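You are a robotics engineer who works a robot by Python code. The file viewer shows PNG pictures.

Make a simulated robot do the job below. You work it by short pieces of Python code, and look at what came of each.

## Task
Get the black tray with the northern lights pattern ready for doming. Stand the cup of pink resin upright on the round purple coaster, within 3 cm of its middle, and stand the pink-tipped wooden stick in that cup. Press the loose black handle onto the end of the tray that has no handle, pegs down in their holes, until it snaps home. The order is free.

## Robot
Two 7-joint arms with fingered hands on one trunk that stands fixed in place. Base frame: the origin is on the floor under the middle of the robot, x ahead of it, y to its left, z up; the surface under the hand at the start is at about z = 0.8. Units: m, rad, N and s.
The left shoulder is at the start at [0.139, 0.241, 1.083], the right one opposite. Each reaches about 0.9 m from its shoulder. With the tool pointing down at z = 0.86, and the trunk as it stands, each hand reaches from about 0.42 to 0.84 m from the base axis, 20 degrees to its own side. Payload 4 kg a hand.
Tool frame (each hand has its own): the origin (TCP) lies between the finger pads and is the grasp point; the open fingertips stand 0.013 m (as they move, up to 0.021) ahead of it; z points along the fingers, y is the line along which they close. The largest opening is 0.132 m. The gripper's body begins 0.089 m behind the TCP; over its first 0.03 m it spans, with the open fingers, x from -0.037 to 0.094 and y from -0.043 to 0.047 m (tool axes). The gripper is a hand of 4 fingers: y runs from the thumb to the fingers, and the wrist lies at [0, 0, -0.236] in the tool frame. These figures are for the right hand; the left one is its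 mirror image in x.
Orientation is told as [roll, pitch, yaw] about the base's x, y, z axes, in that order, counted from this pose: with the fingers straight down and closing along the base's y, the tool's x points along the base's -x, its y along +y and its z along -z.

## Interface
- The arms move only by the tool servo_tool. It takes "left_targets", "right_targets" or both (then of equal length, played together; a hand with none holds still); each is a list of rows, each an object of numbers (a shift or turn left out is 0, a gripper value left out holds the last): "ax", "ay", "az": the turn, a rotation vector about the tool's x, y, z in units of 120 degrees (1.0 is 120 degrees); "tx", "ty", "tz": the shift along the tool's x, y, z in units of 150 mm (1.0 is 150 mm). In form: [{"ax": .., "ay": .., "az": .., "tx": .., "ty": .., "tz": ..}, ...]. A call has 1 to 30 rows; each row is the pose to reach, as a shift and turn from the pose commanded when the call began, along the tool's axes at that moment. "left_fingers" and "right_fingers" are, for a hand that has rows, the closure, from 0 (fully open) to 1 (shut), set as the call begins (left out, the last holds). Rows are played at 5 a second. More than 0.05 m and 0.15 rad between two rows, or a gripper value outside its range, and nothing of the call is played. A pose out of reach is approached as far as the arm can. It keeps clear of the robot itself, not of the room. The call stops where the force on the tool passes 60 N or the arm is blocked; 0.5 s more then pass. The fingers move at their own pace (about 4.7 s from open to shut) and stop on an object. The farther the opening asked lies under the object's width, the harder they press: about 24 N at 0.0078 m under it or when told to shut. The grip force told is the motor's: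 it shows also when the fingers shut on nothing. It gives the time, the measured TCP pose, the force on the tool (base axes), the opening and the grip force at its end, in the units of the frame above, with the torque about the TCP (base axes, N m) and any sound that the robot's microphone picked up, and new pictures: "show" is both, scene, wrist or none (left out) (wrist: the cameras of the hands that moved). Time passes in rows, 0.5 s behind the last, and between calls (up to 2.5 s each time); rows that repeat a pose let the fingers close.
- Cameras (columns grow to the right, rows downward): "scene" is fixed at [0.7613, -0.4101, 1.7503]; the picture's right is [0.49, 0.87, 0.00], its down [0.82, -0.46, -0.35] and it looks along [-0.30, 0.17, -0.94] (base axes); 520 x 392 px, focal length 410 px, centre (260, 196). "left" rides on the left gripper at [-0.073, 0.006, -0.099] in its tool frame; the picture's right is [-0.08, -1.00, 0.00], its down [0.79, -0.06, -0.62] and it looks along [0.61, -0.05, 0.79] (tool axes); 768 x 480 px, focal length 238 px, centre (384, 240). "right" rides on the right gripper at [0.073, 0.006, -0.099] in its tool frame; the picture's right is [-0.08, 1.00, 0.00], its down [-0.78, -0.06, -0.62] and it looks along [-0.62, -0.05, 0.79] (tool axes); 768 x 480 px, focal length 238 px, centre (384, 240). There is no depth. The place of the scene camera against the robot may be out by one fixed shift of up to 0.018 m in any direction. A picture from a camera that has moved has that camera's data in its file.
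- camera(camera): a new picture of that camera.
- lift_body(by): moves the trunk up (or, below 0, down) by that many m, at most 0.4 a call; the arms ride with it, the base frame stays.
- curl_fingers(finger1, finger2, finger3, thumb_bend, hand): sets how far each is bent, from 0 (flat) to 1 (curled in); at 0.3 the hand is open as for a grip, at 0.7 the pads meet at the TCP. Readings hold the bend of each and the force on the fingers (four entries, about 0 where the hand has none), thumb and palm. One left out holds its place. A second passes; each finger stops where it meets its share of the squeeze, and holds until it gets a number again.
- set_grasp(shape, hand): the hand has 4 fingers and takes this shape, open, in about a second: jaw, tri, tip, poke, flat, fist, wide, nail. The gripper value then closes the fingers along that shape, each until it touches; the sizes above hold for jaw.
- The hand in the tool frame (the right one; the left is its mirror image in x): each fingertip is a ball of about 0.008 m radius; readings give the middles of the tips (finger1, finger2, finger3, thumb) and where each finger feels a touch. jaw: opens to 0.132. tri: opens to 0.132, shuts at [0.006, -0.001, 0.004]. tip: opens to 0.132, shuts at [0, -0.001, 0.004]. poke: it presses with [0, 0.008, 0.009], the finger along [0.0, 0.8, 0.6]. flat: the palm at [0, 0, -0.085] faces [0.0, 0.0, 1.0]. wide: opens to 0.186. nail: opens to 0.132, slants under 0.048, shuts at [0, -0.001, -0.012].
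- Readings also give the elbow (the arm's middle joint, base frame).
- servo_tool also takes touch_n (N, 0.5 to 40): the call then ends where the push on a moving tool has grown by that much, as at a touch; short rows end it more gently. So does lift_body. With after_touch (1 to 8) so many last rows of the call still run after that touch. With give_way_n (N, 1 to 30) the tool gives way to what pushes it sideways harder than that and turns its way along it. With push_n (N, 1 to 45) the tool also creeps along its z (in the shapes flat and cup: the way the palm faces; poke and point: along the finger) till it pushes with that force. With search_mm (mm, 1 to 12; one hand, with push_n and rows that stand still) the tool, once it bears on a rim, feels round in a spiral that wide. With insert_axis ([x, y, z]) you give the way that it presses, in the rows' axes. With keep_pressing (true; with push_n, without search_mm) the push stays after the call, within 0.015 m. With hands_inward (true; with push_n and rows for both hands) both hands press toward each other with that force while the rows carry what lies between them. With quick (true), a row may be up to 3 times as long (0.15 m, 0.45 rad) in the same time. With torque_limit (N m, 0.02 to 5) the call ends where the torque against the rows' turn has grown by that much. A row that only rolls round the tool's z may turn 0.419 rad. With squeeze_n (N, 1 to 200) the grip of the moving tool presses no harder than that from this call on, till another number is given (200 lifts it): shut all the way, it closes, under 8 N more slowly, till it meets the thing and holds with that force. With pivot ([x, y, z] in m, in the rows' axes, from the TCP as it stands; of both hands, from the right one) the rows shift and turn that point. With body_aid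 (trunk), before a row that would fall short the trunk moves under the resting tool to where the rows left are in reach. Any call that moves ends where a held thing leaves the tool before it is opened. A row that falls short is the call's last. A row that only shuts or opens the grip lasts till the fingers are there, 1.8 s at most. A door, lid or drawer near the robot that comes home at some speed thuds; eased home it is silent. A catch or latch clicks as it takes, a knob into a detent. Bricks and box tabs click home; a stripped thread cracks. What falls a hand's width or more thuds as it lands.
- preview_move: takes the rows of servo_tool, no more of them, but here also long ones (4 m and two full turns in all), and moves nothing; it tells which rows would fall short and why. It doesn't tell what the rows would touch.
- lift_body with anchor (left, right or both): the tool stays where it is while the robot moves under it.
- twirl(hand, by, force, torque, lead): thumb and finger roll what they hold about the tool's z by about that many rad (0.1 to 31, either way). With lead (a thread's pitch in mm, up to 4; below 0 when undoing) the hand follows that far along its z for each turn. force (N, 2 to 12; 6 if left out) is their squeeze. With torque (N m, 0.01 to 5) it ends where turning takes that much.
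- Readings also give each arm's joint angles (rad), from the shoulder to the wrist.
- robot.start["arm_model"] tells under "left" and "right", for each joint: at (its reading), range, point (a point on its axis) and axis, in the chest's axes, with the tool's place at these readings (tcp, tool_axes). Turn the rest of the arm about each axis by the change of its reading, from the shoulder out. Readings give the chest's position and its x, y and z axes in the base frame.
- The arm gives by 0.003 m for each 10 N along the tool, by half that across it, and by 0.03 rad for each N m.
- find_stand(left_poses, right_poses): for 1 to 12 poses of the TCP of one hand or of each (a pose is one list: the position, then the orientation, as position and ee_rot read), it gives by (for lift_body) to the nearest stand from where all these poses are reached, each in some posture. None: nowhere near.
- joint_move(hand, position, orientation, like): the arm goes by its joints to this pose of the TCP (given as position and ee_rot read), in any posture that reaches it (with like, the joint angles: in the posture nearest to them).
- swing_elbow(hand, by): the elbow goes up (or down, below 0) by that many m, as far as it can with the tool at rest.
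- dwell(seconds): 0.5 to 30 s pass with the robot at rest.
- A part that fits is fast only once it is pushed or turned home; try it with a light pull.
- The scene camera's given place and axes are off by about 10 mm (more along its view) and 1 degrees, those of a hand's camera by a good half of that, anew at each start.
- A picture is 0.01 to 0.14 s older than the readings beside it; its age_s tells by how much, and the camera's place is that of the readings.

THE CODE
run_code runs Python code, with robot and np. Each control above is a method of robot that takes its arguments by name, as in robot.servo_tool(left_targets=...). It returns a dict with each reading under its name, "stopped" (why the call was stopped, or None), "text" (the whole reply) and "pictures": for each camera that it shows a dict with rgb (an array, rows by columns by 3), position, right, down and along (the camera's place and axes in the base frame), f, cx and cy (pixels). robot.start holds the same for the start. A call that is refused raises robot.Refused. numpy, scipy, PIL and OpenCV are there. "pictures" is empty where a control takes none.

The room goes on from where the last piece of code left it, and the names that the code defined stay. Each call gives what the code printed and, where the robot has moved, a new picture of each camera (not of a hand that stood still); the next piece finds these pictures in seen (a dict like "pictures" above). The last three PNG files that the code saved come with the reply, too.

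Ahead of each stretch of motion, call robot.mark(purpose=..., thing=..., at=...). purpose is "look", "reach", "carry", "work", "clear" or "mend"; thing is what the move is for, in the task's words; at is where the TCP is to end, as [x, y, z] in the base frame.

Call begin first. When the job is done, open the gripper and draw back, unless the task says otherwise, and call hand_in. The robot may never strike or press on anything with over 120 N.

Request:
begin()

```text
The code runs in /workdir/runs/start0.
clock: 0.0
left_position: [0.4592, -0.0263, 1.1113]
left_ee_rot: [0.001, 0.0, 0.001]
left_contact_force: [-0.4, -0.1, 0.2]
left_moment: [-0.01, -0.01, -0.01]
left_gripper_width: 0.1318
left_grip_force: 0.1
left_shape: jaw
left_bend: [0.3, 0.3, 0.3, 0.3]
left_finger forces: [0.0, 0.0, 0.0, 0.0, 0.0, 0.1]
left_fingertips: [[-0.0232, 0.0737, 0.0049], [0.0, 0.0737, 0.0048], [0.023, 0.0744, 0.005], [0.0001, -0.0761, 0.0041]]
left_joint angles: [2.635, 0.208, 1.55, 1.639, 2.272, 1.646, -0.119]
left_elbow: [0.3987, 0.2824, 1.3061]
right_position: [0.3149, -0.4837, 1.0811]
right_ee_rot: [0.001, 0.001, -0.001]
right_contact_force: [-0.7, 0.4, 0.8]
right_moment: [-0.03, 0.0, 0.02]
right_gripper_width: 0.132
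right_grip_force: 0.1
right_shape: jaw
right_bend: [0.3, 0.3, 0.3, 0.3]
right_finger forces: [0.0, 0.1, 0.0, 0.1, 0.0, 0.1]
right_fingertips: [[0.0225, 0.0736, 0.0054], [-0.0006, 0.0733, 0.0053], [-0.0226, 0.0737, 0.0046], [-0.0002, -0.0753, 0.004]]
right_joint angles: [2.878, -0.298, -1.548, 2.101, -2.503, 1.37, -0.119]
right_elbow: [0.3356, -0.1708, 1.3598]
trunk travel left (down, up): [-0.1, 0.251]
chest position: [0.1198, -0.0002, 1.0893]
chest axes: [[0.9379, 0.0002, -0.347], [-0.0002, 1.0, 0.0], [0.347, 0.0001, 0.9379]]
at 0 s; pictures: scene, right, left
```

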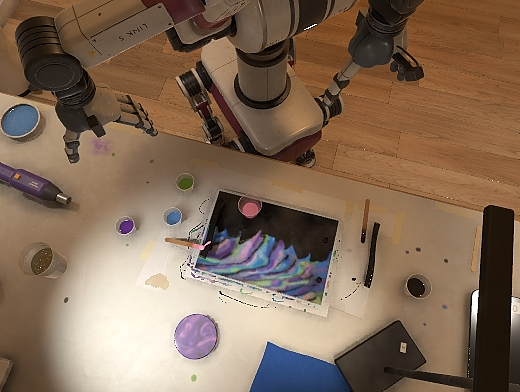

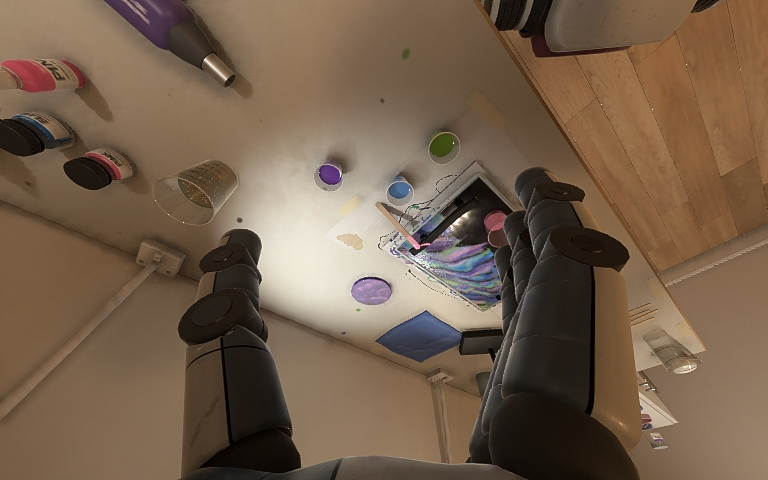

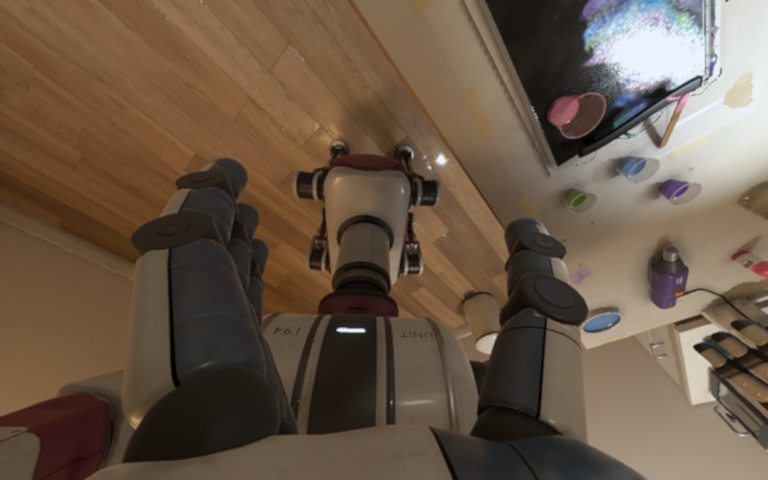

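```python
import numpy as np, cv2
from PIL import Image
print(robot.start.keys())
P=robot.start['pictures']
for k,v in P.items():
    print(k,{a:(b if a!='rgb' else b.shape) for a,b in v.items()})
def crop(pic,x0,y0,x1,y1,s,name,gamma=1.0):
    im=pic['rgb'] if isinstance(pic,dict) else pic
    im=np.asarray(im)[y0:y1,x0:x1].astype(np.float32)
    im=(255*(im/255)**gamma).clip(0,255).astype(np.uint8)
    im=cv2.resize(im,None,fx=s,fy=s,interpolation=cv2.INTER_CUBIC)
    Image.fromarray(im).save(name)
crop(P['scene'],0,0,520,392,3,'a.png')
crop(P['scene'],100,160,280,370,6,'b.png',0.8)
crop(P['scene'],280,180,450,350,6,'c.png',0.7)
print(robot.start['arm_model'])
```

```text
dict_keys(['stopped', 'text', 'clock', 'left_position', 'left_ee_rot', 'left_contact_force', 'left_moment', 'left_gripper_width', 'left_grip_force', 'left_shape', 'left_bend', 'left_finger forces', 'left_fingertips', 'left_joint angles', 'left_elbow', 'right_position', 'right_ee_rot', 'right_contact_force', 'right_moment', 'right_gripper_width', 'right_grip_force', 'right_shape', 'right_bend', 'right_finger forces', 'right_fingertips', 'right_joint angles', 'right_elbow', 'trunk travel left (down, up)', 'chest position', 'chest axes', 'pictures', 'arm_model'])
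scene {'position': array([ 0.7613, -0.4101,  1.7503]), 'right': array([0.4871, 0.8733, 0.    ]), 'down': array([ 0.8193, -0.4569, -0.3464]), 'along': array([-0.3026,  0.1688, -0.9381]), 'f': 409.6, 'cx': 260.0, 'cy': 196.0, 'age_s': 0.035, 'rgb': (392, 520, 3)}
right {'position': array([ 0.2418, -0.4784,  1.1804]), 'right': array([ 7.860e-02,  9.969e-01, -9.000e-04]), 'down': array([ 0.7867, -0.0614,  0.6144]), 'along': array([ 0.6124, -0.049 , -0.7891]), 'f': 238.2, 'cx': 384.0, 'cy': 240.0, 'age_s': 0.019, 'rgb': (480, 768, 3)}
left {'position': array([ 0.5337, -0.0205,  1.2096]), 'right': array([ 7.850e-02, -9.969e-01, -9.000e-04]), 'down': array([-0.7846, -0.0623,  0.6169]), 'along': array([-0.615 , -0.0477, -0.787 ]), 'f': 238.2, 'cx': 384.0, 'cy': 240.0, 'age_s': 0.028, 'rgb': (480, 768, 3)}
{'left': {'at': [2.63492, 0.20804, 1.54968, 1.63939, 2.27294, 1.6455, -0.11903], 'range': [[-1.15192, 2.96706], [-0.40143, 2.56563], [-2.56563, 2.56563], [0.03491, 2.51327], [-2.86234, 2.86234], [-2.00713, 2.00713], [-3.00197, 3.00197]], 'point': [[0.02, 0.1702, 0.0], [0.02, 0.2412, 0.0], [0.0689, 0.2625, 0.0881], [0.1865, 0.2823, 0.2988], [0.2099, 0.1862, 0.3364], [0.2284, -0.0271, 0.3604], [0.2475, -0.0271, 0.3088]], 'axis': [[0.0, -1.0, 0.0], [-0.8744, 0.0, 0.4852], [-0.4747, -0.2066, -0.8555], [0.8721, 0.0206, -0.4889], [-0.0858, 0.9901, -0.1113], [0.9311, 0.1195, 0.3448], [-0.3473, 0.0, 0.9378]], 'slides': [False, False, False, False, False, False, False], 'tcp': [0.3105, -0.0271, 0.1388], 'tool_axes': [[-0.9378, -0.0007, -0.3473], [-0.0007, 1.0, -0.0003], [0.3473, 0.0, -0.9378]]}, 'right': {'at': [2.87752, -0.2988, -1.54828, 2.10225, -2.50298, 1.36956, -0.11938], 'range': [[-1.15192, 2.96706], [-0.40143, 2.56563], [-2.56563, 2.56563], [0.03491, 2.51327], [-2.86234, 2.86234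], [-2.00713, 2.00713], [-3.00197, 3.00197]], 'point': [[0.02, -0.1702, 0.0], [0.02, -0.2412, 0.0], [0.0457, -0.2109, 0.095], [0.1086, -0.1692, 0.3251], [0.1125, -0.2749, 0.3305], [0.1036, -0.4844, 0.2815], [0.1226, -0.4845, 0.2299]], 'axis': [[0.0, -1.0, 0.0], [0.9653, 0.0, -0.261], [0.2494, 0.2944, 0.9226], [0.9634, 0.0216, -0.2673], [-0.0414, -0.9729, -0.2276], [0.9314, -0.12, 0.3436], [0.346, -0.0007, -0.9382]], 'slides': [False, False, False, False, False, False, False], 'tcp': [0.1853, -0.4846, 0.0597], 'tool_axes': [[-0.9382, 0.001, -0.346], [0.0011, 1.0, -0.0003], [0.346, -0.0007, -0.9382]]}}
at 0 s; pictures: a.png, b.png, c.png
```

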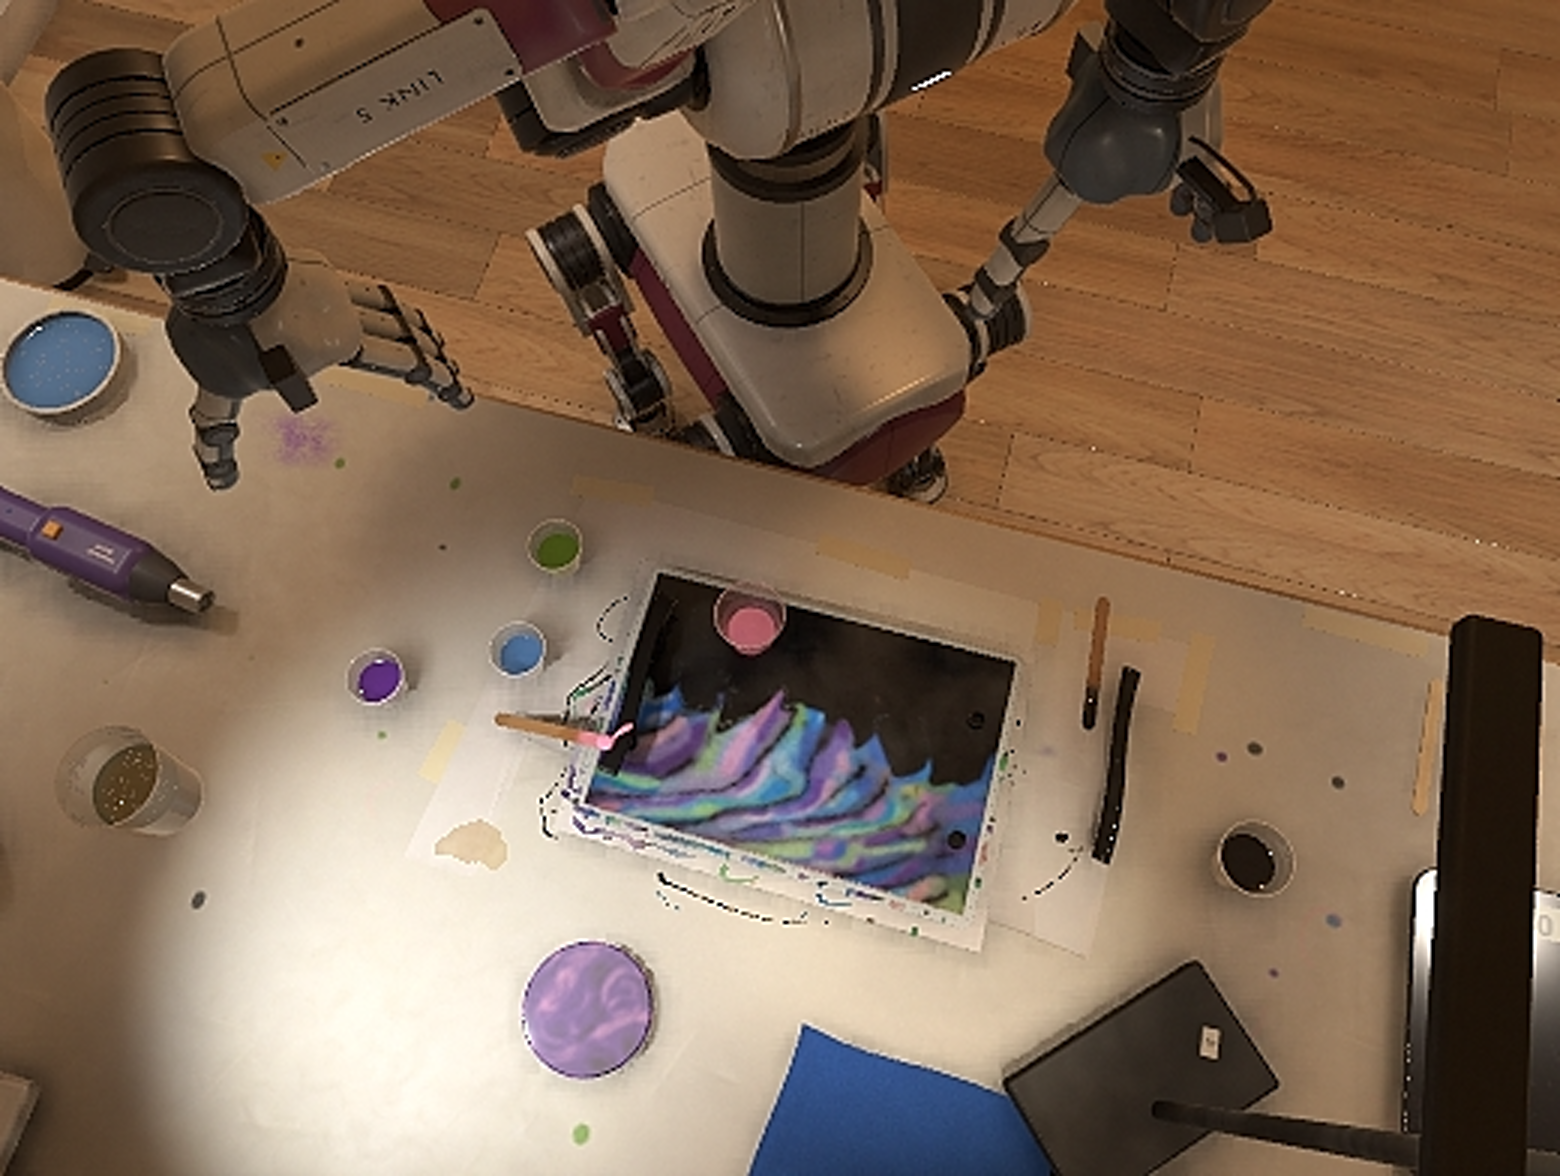

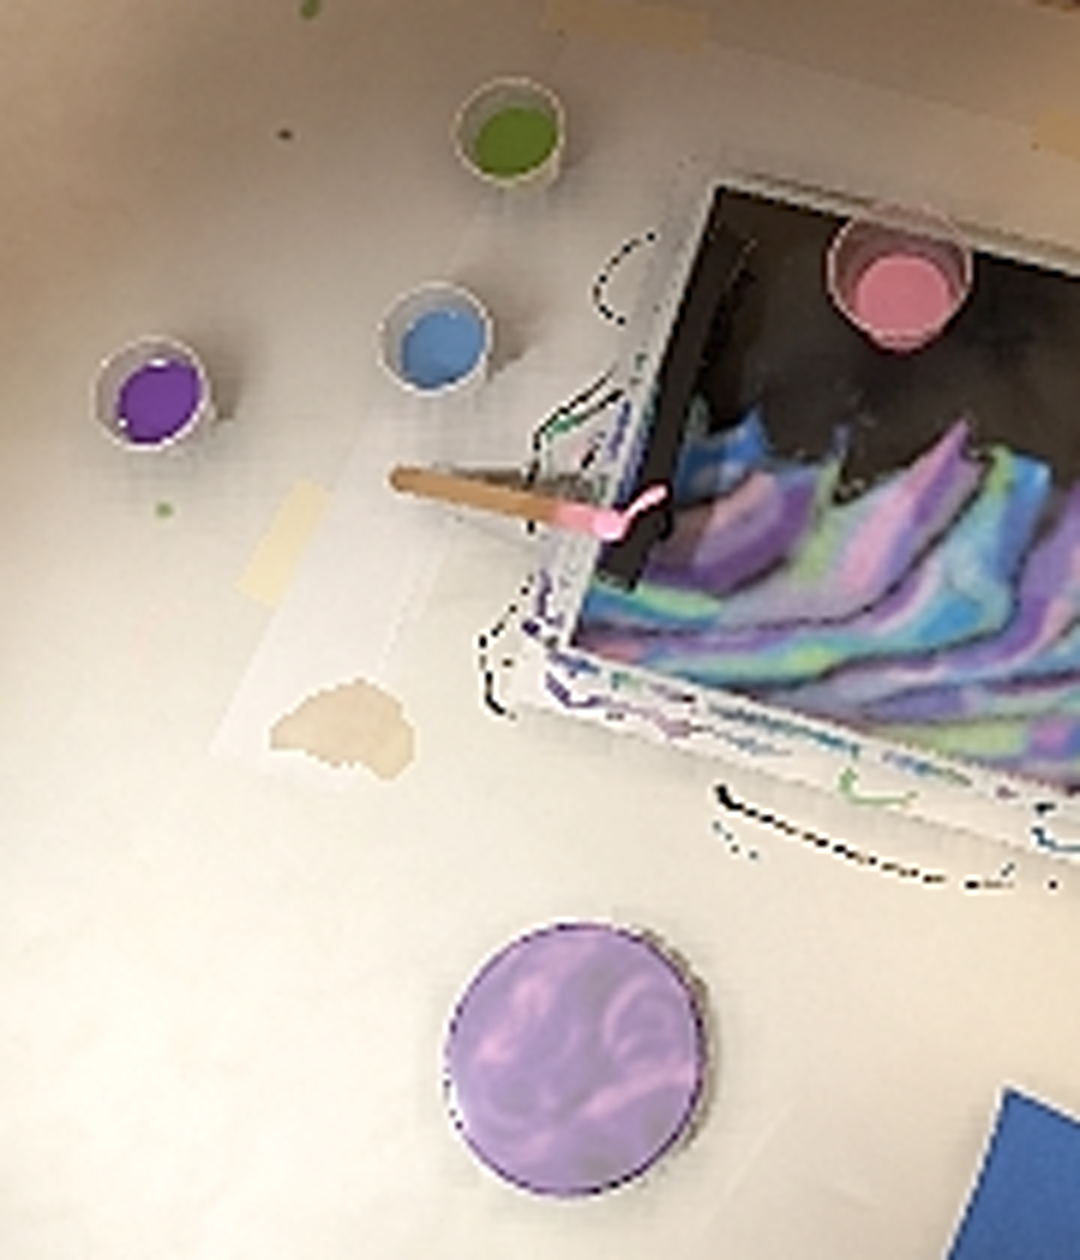

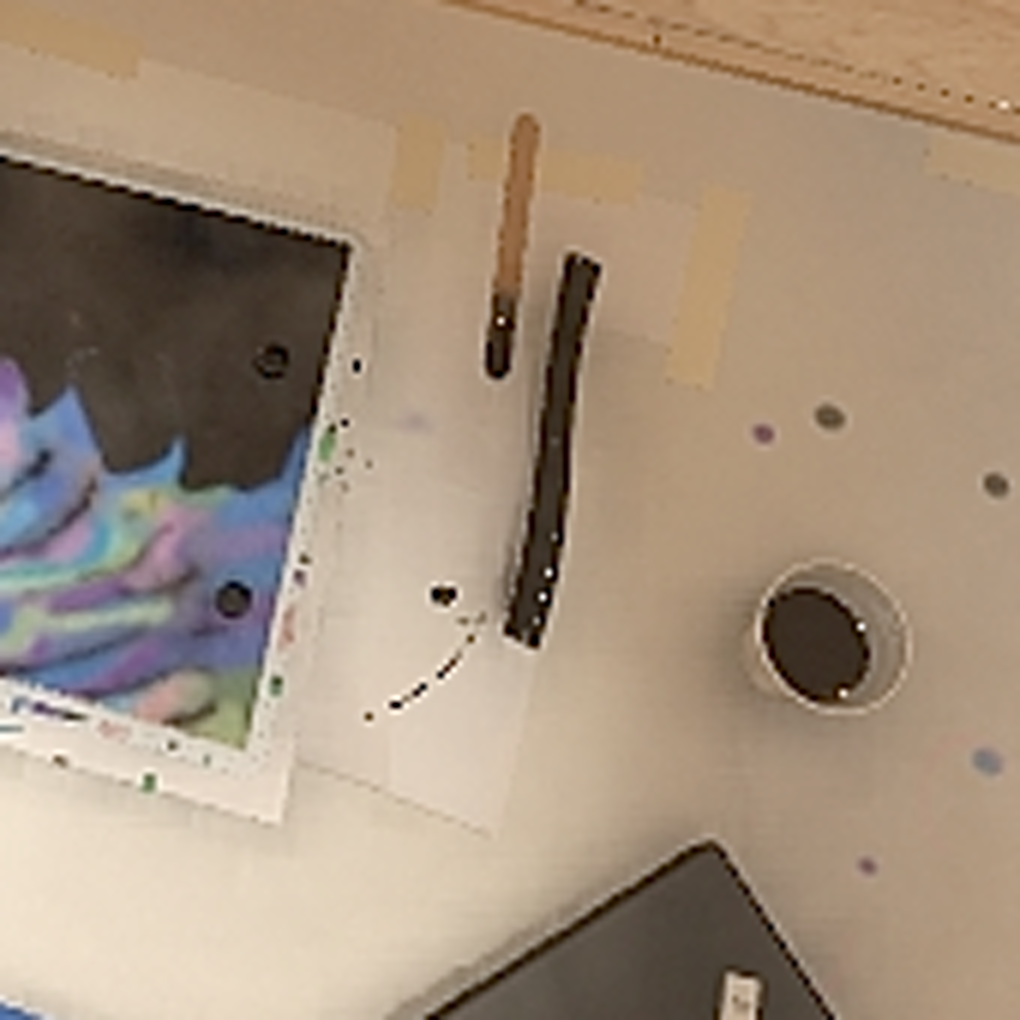

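```python
crop(P['right'],300,110,540,370,6,'a.png',0.8)
crop(P['left'],500,0,768,230,6,'b.png',0.7)
crop(P['right'],580,270,740,400,8,'c.png',0.7)
```

```text
at 0 s; pictures: a.png, b.png, c.png
```

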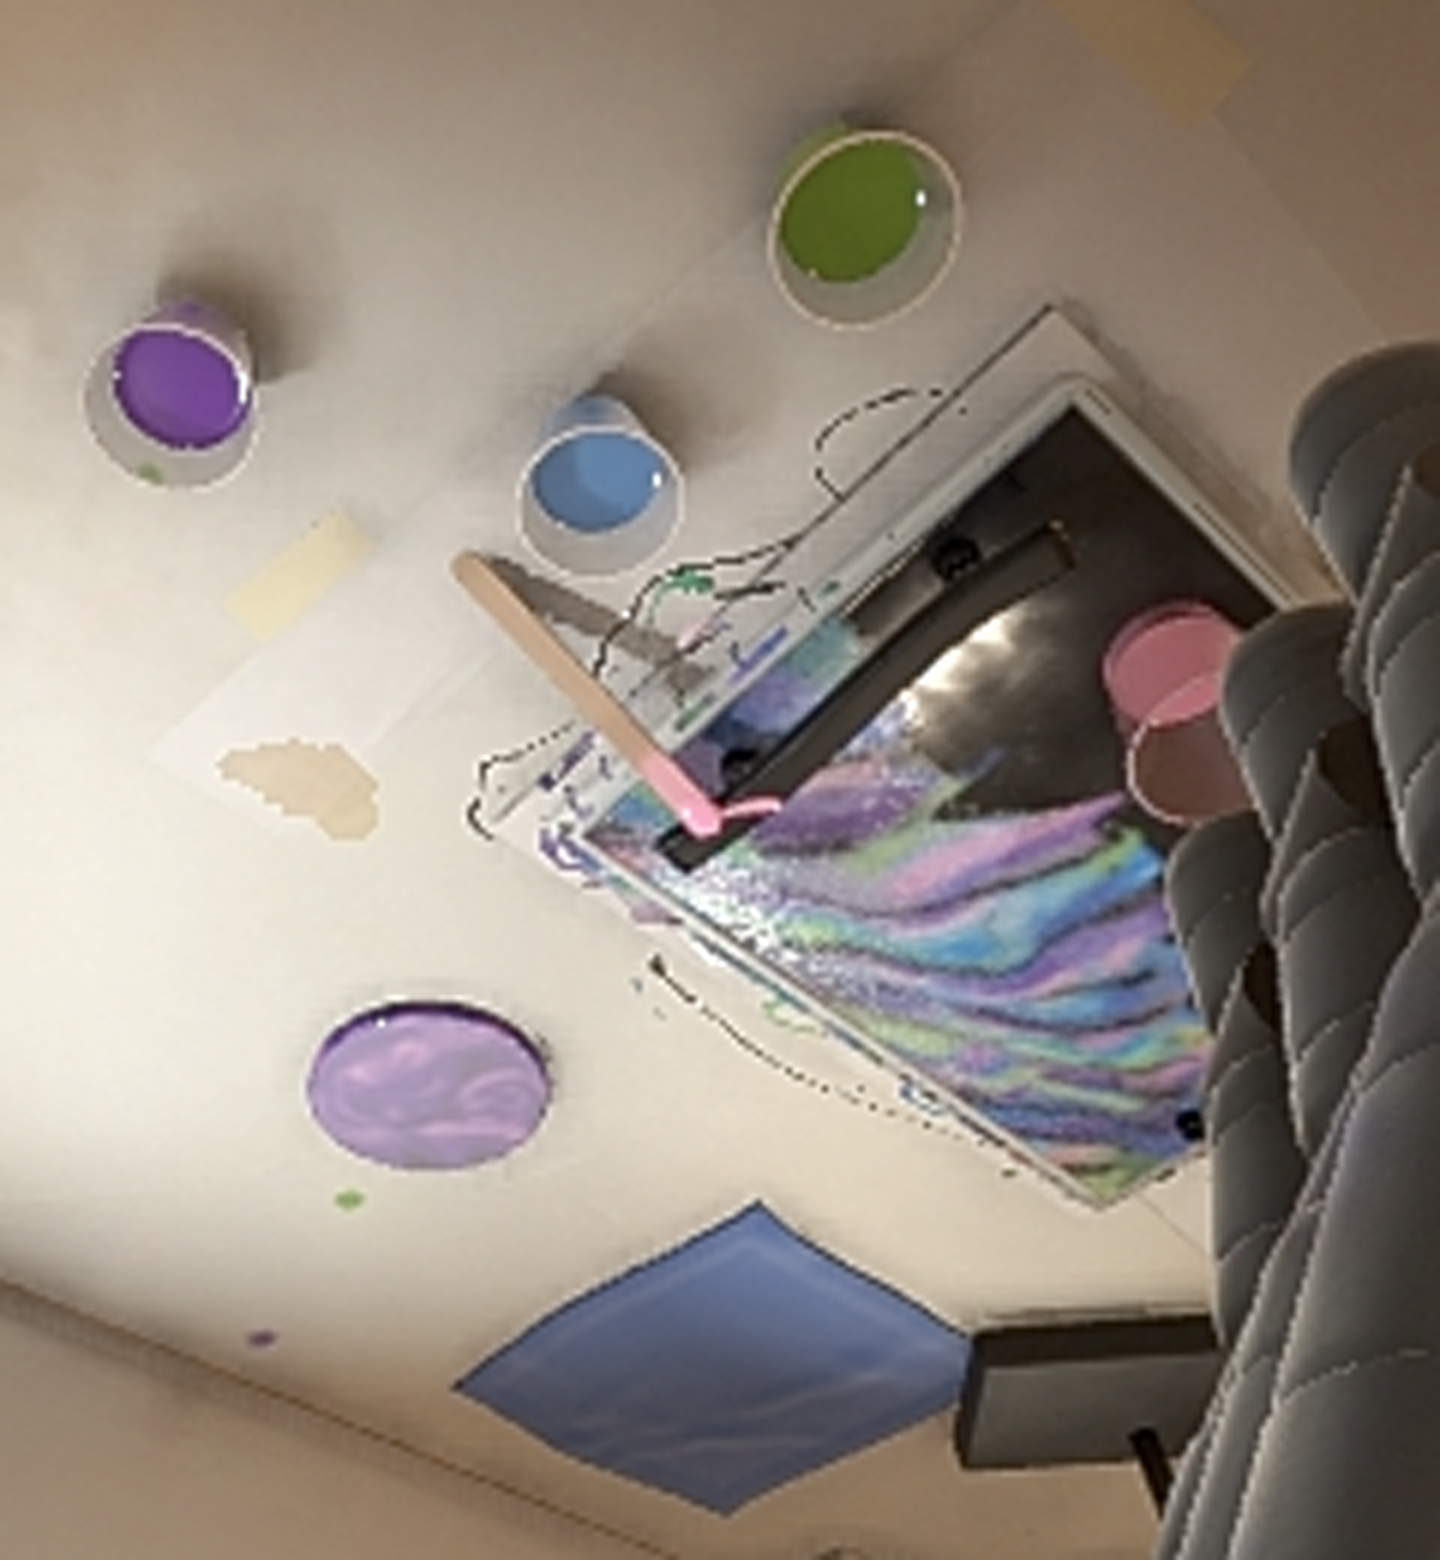

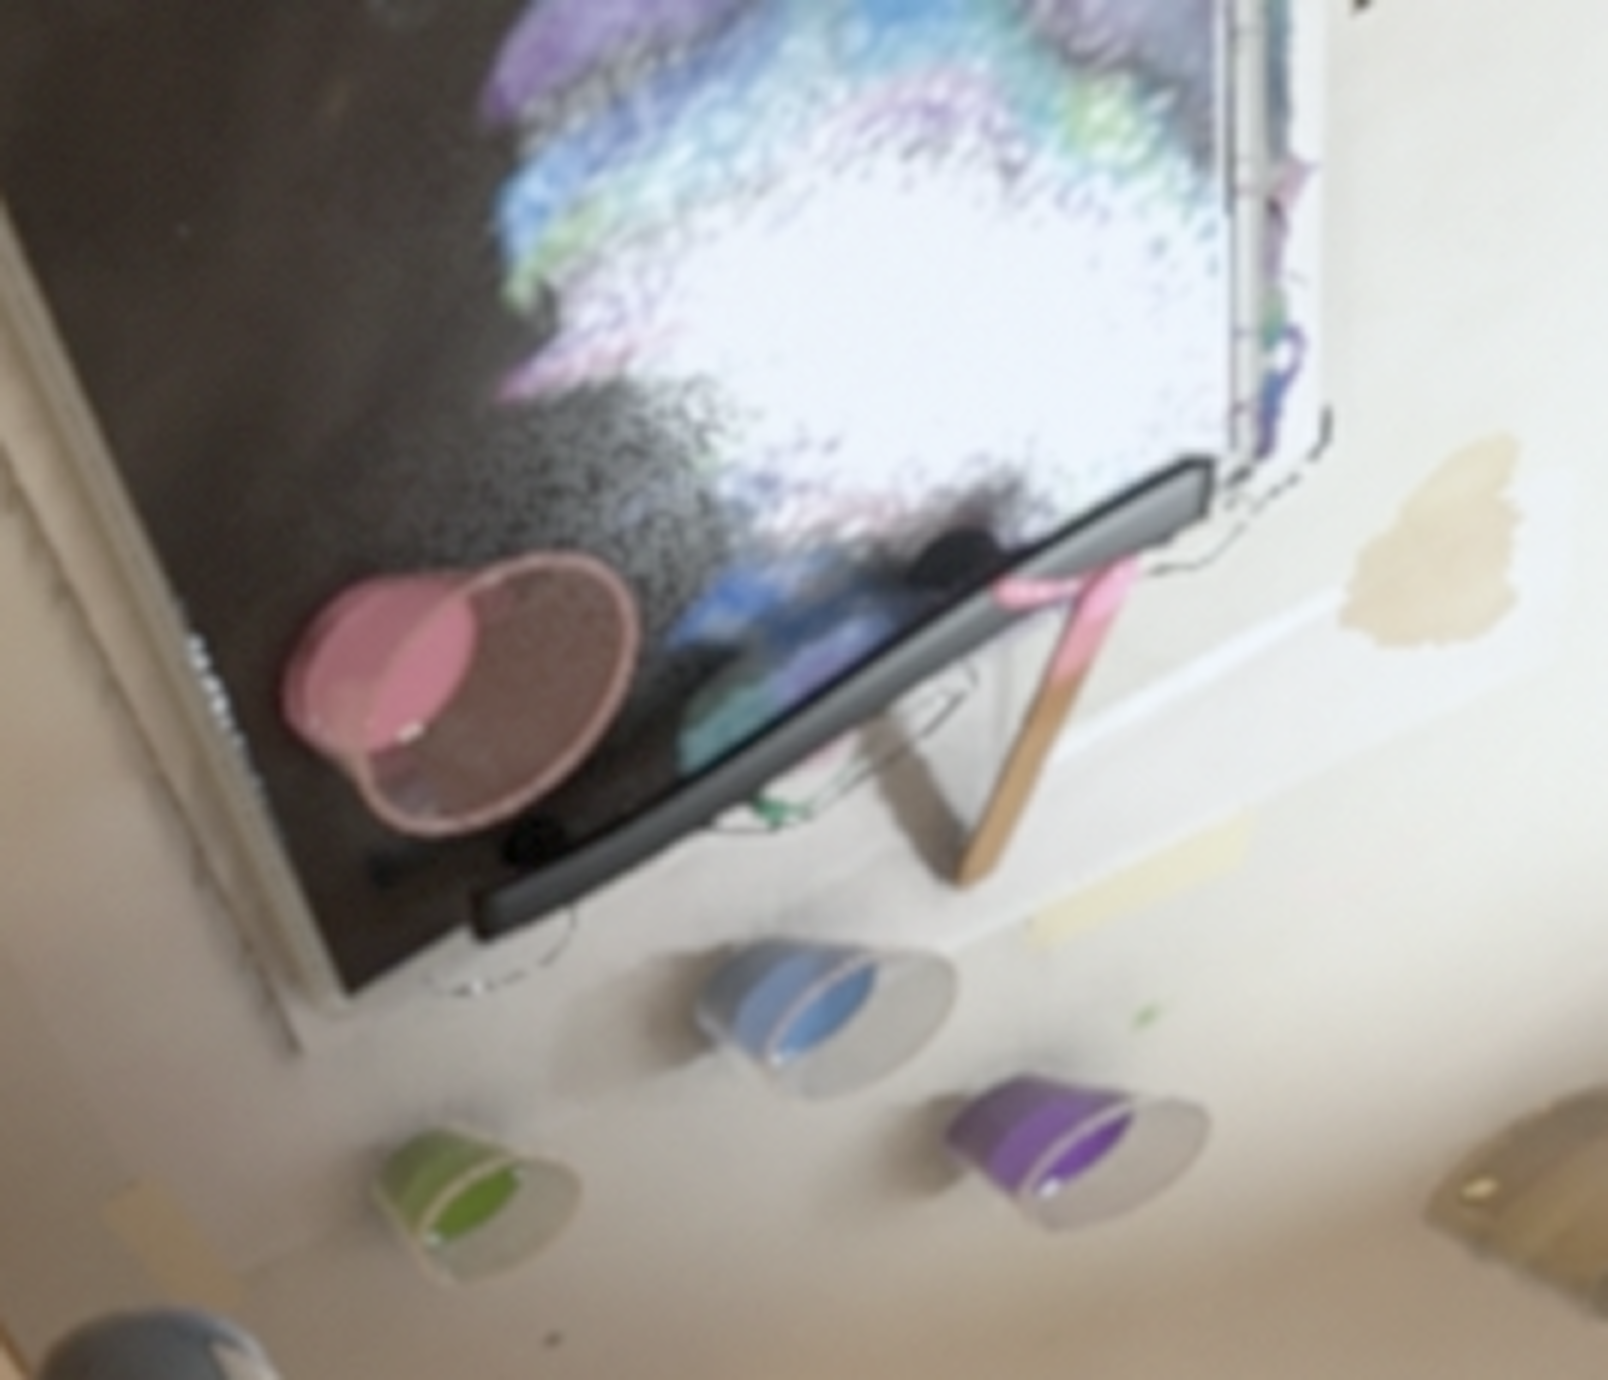

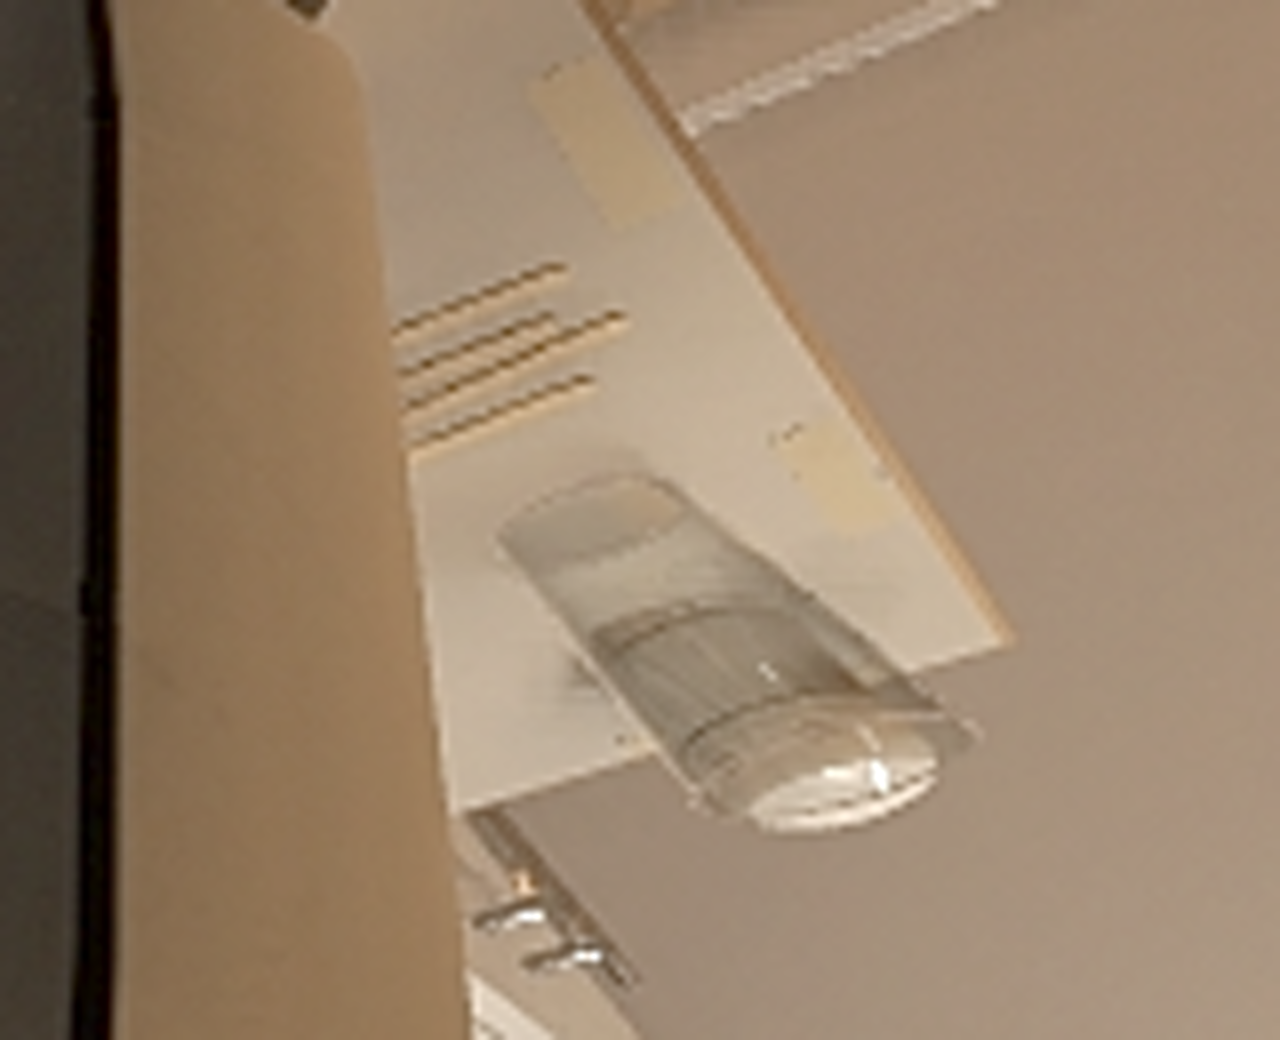

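```python
from scipy.spatial.transform import Rotation as Rot
from scipy.optimize import least_squares
def Rc(p): 
    M=np.array([p['right'],p['down'],p['along']]).T
    U,_,Vt=np.linalg.svd(M); return U@Vt
def sb(X,Y): return (100+X/6,160+Y/6)
def sc(X,Y): return (280+X/6,180+Y/6)
def ra(X,Y): return (300+X/6,110+Y/6)
def lb(X,Y): return (500+X/6,Y/6)
views={'s0':('scene',P['scene']),'r0':('right',P['right']),'l0':('left',P['left'])}
obs={
'stick_lo':{'s0':sb(392,478),'r0':ra(460,555),'l0':lb(965,882)},
'stick_hi':{'s0':sb(625,524),'r0':ra(712,833),'l0':lb(1128,563)},
'tray_nr':{'s0':sb(717,186),'r0':ra(1074,402),'l0':lb(349,995)},
'tray_fr':{'s0':sb(568,645),'r0':ra(582,832)},
'pinkrim':{'s0':sb(900,270),'l0':lb(497,693)},
'greenrim':{'s0':sb(511,131),'r0':ra(866,229),'l0':lb(503,1220)},
'bluerim':{'s0':sb(436,339),'r0':ra(600,502),'l0':lb(863,1023)},
'purprim':{'s0':sb(151,393),'r0':ra(171,405),'l0':lb(1120,1163)},
'coaster':{'s0':sb(576,1060),'r0':ra(428,1092)},
'gdot':{'s0':sb(164,510),'r0':ra(149,472),'l0':lb(1146,1016)},
'ddot':{'s0':sb(285,134),'l0':lb(552,1339),'r0':(382.5,100.8)},
'hend':{'s0':sb(617,585),'r0':ra(675,856),'l0':lb(1210,485)},
'drip':{'s0':sb(664,491),'r0':ra(780,805),'l0':lb(997,592)},
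'peak':{'s0':sb(965,422),'r0':ra(1125,796),'l0':lb(497,398)},
'gdot2':{'s0':(581/3,1134/3),'r0':ra(349,1199)},
'gdot3':{'s0':(455/3,484/3),'r0':(406.5,53.8)},
'ddot2':{'s0':(198/3,900/3),'r0':(240,220.5)},
'cloth':{'s0':sb(1005,1086),'r0':ra(759,1202)},
'hole_f':{'s0':sc(233,599),'r0':ra(1191,1124)},
'tray_fl':{'s0':sc(244,748),'r0':ra(1103,1198)},
}
cal={k:np.zeros(6) for k in ['scene','right','left']}
def campose(kind,p,c=None):
    c=cal[kind] if c is None else c
    R=Rc(p)
    return p['position']+R@c[:3], R@Rot.from_rotvec(c[3:]).as_matrix()
def proj(kind,p,X,c=None):
    o,R=campose(kind,p,c); q=(np.asarray(X)-o)@R
    return np.stack([p['cx']+p['f']*q[...,0]/q[...,2],p['cy']+p['f']*q[...,1]/q[...,2]],-1)
def ray(kind,p,uv):
    o,R=campose(kind,p); d=R@np.array([(uv[0]-p['cx'])/p['f'],(uv[1]-p['cy'])/p['f'],1]); return o,d/np.linalg.norm(d)
def onz(kind,p,uv,z):
    o,d=ray(kind,p,uv); return o+d*(z-o[2])/d[2]
def tri(ob):
    A=np.zeros((3,3));b=np.zeros(3)
    for v,uv in ob.items():
        o,d=ray(*views[v],uv); M=np.eye(3)-np.outer(d,d);A+=M;b+=M@o
    return np.linalg.solve(A,b)
table_pts=['gdot','ddot','gdot2','gdot3','ddot2']
def BA(verbose=True):
    global pts,ztab
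    names=[n for n in obs if len(obs[n])>1]
    x0=np.concatenate([cal['scene'],cal['right'],cal['left'],[0.8]]+[tri(obs[n]) for n in names])
    def res(x):
        cs={'scene':x[:6],'right':x[6:12],'left':x[12:18]}
        r=[cs['scene'][:3]/0.012,cs['scene'][3:]/0.012]
        for k in ['right','left']: r+= [cs[k][:3]/0.004,cs[k][3:]/0.007]
        for i,n in enumerate(names):
            X=x[19+3*i:22+3*i]
            for v,uv in obs[n].items():
                k,p=views[v]; r.append((proj(k,p,X,cs[k])-uv)/0.5)
            if n in table_pts: r.append([(X[2]-x[18])/0.0005])
        return np.concatenate(r)
    s=least_squares(res,x0,loss='soft_l1',f_scale=2)
    x=s.x; cal['scene'],cal['right'],cal['left']=x[:6],x[6:12],x[12:18]; ztab=x[18]
    C=np.linalg.inv(s.jac.T@s.jac); sd=np.sqrt(np.diag(C))
    pts={n:x[19+3*i:22+3*i] for i,n in enumerate(names)}
    if verbose:
        for j,k in enumerate(cal): print(k,cal[k].round(4),sd[6*j:6*j+6].round(4))
        print('ztab',ztab,sd[18])
        for i,n in enumerate(names):
            print(n,pts[n].round(4),sd[19+3*i:22+3*i].round(4),{v:(proj(*views[v],pts[n])-uv).round(1).tolist() for v,uv in obs[n].items()})
np.set_printoptions(suppress=True,linewidth=200)
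BA()
```

```text
scene [-0.0048  0.008  -0.0095 -0.0019 -0.0022  0.0055] [0.0065 0.0067 0.0076 0.0063 0.0067 0.0053]
right [ 0.002  -0.0014  0.0024  0.0079  0.0101  0.0001] [0.0038 0.0035 0.0034 0.0049 0.0058 0.0047]
left [ 0.0008  0.0024 -0.0008  0.0048  0.004   0.0071] [0.0036 0.0035 0.0033 0.0054 0.0048 0.0055]
ztab 0.7996485557438787 0.005979259762831677
stick_lo [ 0.4456 -0.5017  0.7991] [0.0035 0.0044 0.0059] {'s0': [0.3, -0.2], 'r0': [-0.1, -0.5], 'l0': [0.3, -0.2]}
stick_hi [ 0.5222 -0.4306  0.8447] [0.0035 0.004  0.0053] {'s0': [-0.2, 0.8], 'r0': [0.4, 0.1], 'l0': [-0.0, 0.3]}
tray_nr [ 0.4054 -0.3329  0.8137] [0.0033 0.0036 0.0055] {'s0': [0.3, 0.2], 'r0': [-0.1, 0.0], 'l0': [0.0, 0.2]}
tray_fr [ 0.5439 -0.4701  0.814 ] [0.0038 0.0043 0.0058] {'s0': [0.0, -0.0], 'r0': [-0.0, 0.0]}
pinkrim [ 0.4891 -0.2922  0.8619] [0.0033 0.0036 0.0052] {'s0': [0.2, 0.2], 'l0': [0.0, 0.1]}
greenrim [ 0.3496 -0.3973  0.8355] [0.0034 0.0037 0.0054] {'s0': [-0.3, -0.3], 'r0': [-0.2, 0.4], 'l0': [-0.4, 0.1]}
bluerim [ 0.4151 -0.4613  0.8348] [0.0034 0.004  0.0054] {'s0': [-0.2, -0.0], 'r0': [-0.1, 0.3], 'l0': [-0.2, 0.1]}
purprim [ 0.3804 -0.568   0.8351] [0.0036 0.0047 0.0057] {'s0': [-0.4, 0.1], 'r0': [-0.0, 0.6], 'l0': [-0.4, 0.2]}
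coaster [ 0.68   -0.5356  0.8045] [0.0047 0.0049 0.0062] {'s0': [-0.0, 0.0], 'r0': [0.0, -0.0]}
gdot [ 0.4126 -0.5871  0.7995] [0.0037 0.0049 0.006 ] {'s0': [-0.1, -0.2], 'r0': [0.3, -0.3], 'l0': [0.4, 0.0]}
ddot [ 0.2893 -0.4791  0.7997] [0.0037 0.0041 0.006 ] {'s0': [0.2, 0.1], 'l0': [0.4, -0.2], 'r0': [0.1, -0.3]}
hend [ 0.5376 -0.4426  0.8382] [0.0036 0.0041 0.0054] {'s0': [-0.1, -0.4], 'r0': [-0.4, 0.7], 'l0': [-0.3, -0.1]}
drip [ 0.5151 -0.4103  0.8404] [0.0035 0.0039 0.0053] {'s0': [0.1, -0.2], 'r0': [0.1, -0.5], 'l0': [0.2, -0.2]}
peak [ 0.5412 -0.2937  0.8143] [0.0036 0.0037 0.0056] {'s0': [-0.1, -0.3], 'r0': [0.1, -0.4], 'l0': [0.2, -0.2]}
gdot2 [ 0.7522 -0.5776  0.7996] [0.0053 0.0053 0.006 ] {'s0': [0.0, -0.0], 'r0': [-0.1, 0.0]}
gdot3 [ 0.2408 -0.4456  0.7997] [0.0038 0.004  0.006 ] {'s0': [0.3, -0.1], 'r0': [-0.1, -0.0]}
ddot2 [ 0.4637 -0.7596  0.7998] [0.0041 0.0065 0.006 ] {'s0': [0.1, 0.3], 'r0': [0.1, -0.3]}
cloth [ 0.7649 -0.4027  0.8023] [0.0052 0.0045 0.0064] {'s0': [0.1, -0.1], 'r0': [-0.2, 0.0]}
hole_f [ 0.7087 -0.2371  0.8166] [0.0048 0.0041 0.0062] {'s0': [-0.2, 0.2], 'r0': [0.2, -0.0]}
tray_fl [ 0.757  -0.2621  0.8145] [0.0051 0.0042 0.0063] {'s0': [-0.1, 0.1], 'r0': [0.1, -0.0]}
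at 0 s; pictures: none, as the robot has not moved
```

```python
S=views['s0']
def sa(X,Y): return (X/3,Y/3)
for n,uv,z in [('hole_n',sc(272,361),0.815),('hole_f',sc(233,599),0.815),('tray_nl',sc(352,243),.814),
 ('lh_n',sc(585,257),0.835),('lh_f',sc(521,640),0.835),('lh_mid',sc(556,450),0.84),('bs_n',sc(526,115),0.801),('bs_f',sc(497,378),0.801),
 ('blackcup',sc(833,638),0.845),('lampbase1',sa(1198,962),0.82),('lampbase2',sa(1005,1083),0.82),('lampbase3',sa(1278,1085),0.82),('lampfoot',sa(1158,1109),0.82),
 ('lamphead_a',sa(1495,622),1.15),('lamphead_a',sa(1495,622),1.25),('lamphead_b',sa(1475,1155),1.15),('lamphead_b',sa(1475,1155),1.25),
 ('edge1',sa(480,400),0.8),('edge2',sa(1440,632),0.8),('gold',sa(112,777),0.88),('heatgun',sa(210,600),0.82),
 ('pinkrimL',sb(829,270),0.862),('pinkrimR',sb(972,270),0.862),('pinkliq',sb(903,293),0.822),('pinkliqL',sb(853,293),0.822),('pinkliqR',sb(953,293),0.822),('coL',sb(444,1060),0.806),('coR',sb(708,1060),0.806)]:
    print(n,onz(*S,uv,z).round(4))
R0=views['r0'];L0=views['l0']
for n,uv,z in [('peg_n',ra(955,555),0.816),('peg_f',ra(738,765),0.816),('hn',ra(1066,545),0.838)]: print(n,onz(*R0,uv,z).round(4))
for n,uv,z in [('peg_n',lb(530,840),0.816),('peg_f',lb(945,560),0.816),('hn',lb(482,918),0.838)]: print(n,onz(*L0,uv,z).round(4))
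print(tri({'r0':ra(1066,545),'l0':lb(482,918)}))
# average several scene pictures
ims=[robot.camera(camera='scene')['pictures']['scene']['rgb'].astype(float) for i in range(6)]
print([np.abs(i-ims[0]).mean() for i in ims])
avg=np.mean(ims,0)
crop(avg,300,190,400,310,10,'a.png',0.55)
crop(avg,330,190,520,392,6,'b.png',0.6)
```

```text
hole_n [ 0.6376 -0.1736  0.815 ]
hole_f [ 0.7084 -0.2363  0.815 ]
tray_nl [ 0.6124 -0.1195  0.814 ]
lh_n [ 0.6653 -0.0503  0.835 ]
lh_f [ 0.7746 -0.1557  0.835 ]
lh_mid [ 0.7227 -0.1055  0.84  ]
bs_n [ 0.5994 -0.0227  0.801 ]
bs_f [ 0.6854 -0.0959  0.801 ]
blackcup [ 0.8298 -0.0591  0.845 ]
lampbase1 [ 0.8702 -0.1312  0.82  ]
lampbase2 [ 0.87   -0.2985  0.82  ]
lampbase3 [ 0.9656 -0.1314  0.82  ]
lampfoot [ 0.9369 -0.2143  0.82  ]
lamphead_a [0.7723 0.0016 1.15  ]
lamphead_a [ 0.7717 -0.0678  1.25  ]
lamphead_b [ 0.9628 -0.1739  1.15  ]
lamphead_b [ 0.9308 -0.2144  1.25  ]
edge1 [ 0.1773 -0.3936  0.8   ]
edge2 [0.7592 0.1999 0.8   ]
gold [ 0.3758 -0.7549  0.88  ]
heatgun [ 0.2487 -0.6612  0.82  ]
pinkrimL [ 0.475  -0.3161  0.862 ]
pinkrimR [ 0.5021 -0.2682  0.862 ]
pinkliq [ 0.4851 -0.2903  0.822 ]
pinkliqL [ 0.4752 -0.3077  0.822 ]
pinkliqR [ 0.4949 -0.2729  0.822 ]
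coL [ 0.6564 -0.5776  0.806 ]
coR [ 0.7038 -0.4933  0.806 ]
peg_n [ 0.4482 -0.3599  0.816 ]
peg_f [ 0.5186 -0.4196  0.816 ]
hn [ 0.4349 -0.3377  0.838 ]
peg_n [ 0.4506 -0.3571  0.816 ]
peg_f [ 0.519  -0.4179  0.816 ]
hn [ 0.4357 -0.3376  0.838 ]
[ 0.43538555 -0.33768324  0.83762629]
[np.float64(0.0), np.float64(0.8430370225013082), np.float64(0.8427181449502879), np.float64(0.8427328623757195), np.float64(0.8413314364207222), np.float64(0.8436093668236525)]
at 0 s; pictures: a.png, b.png
```

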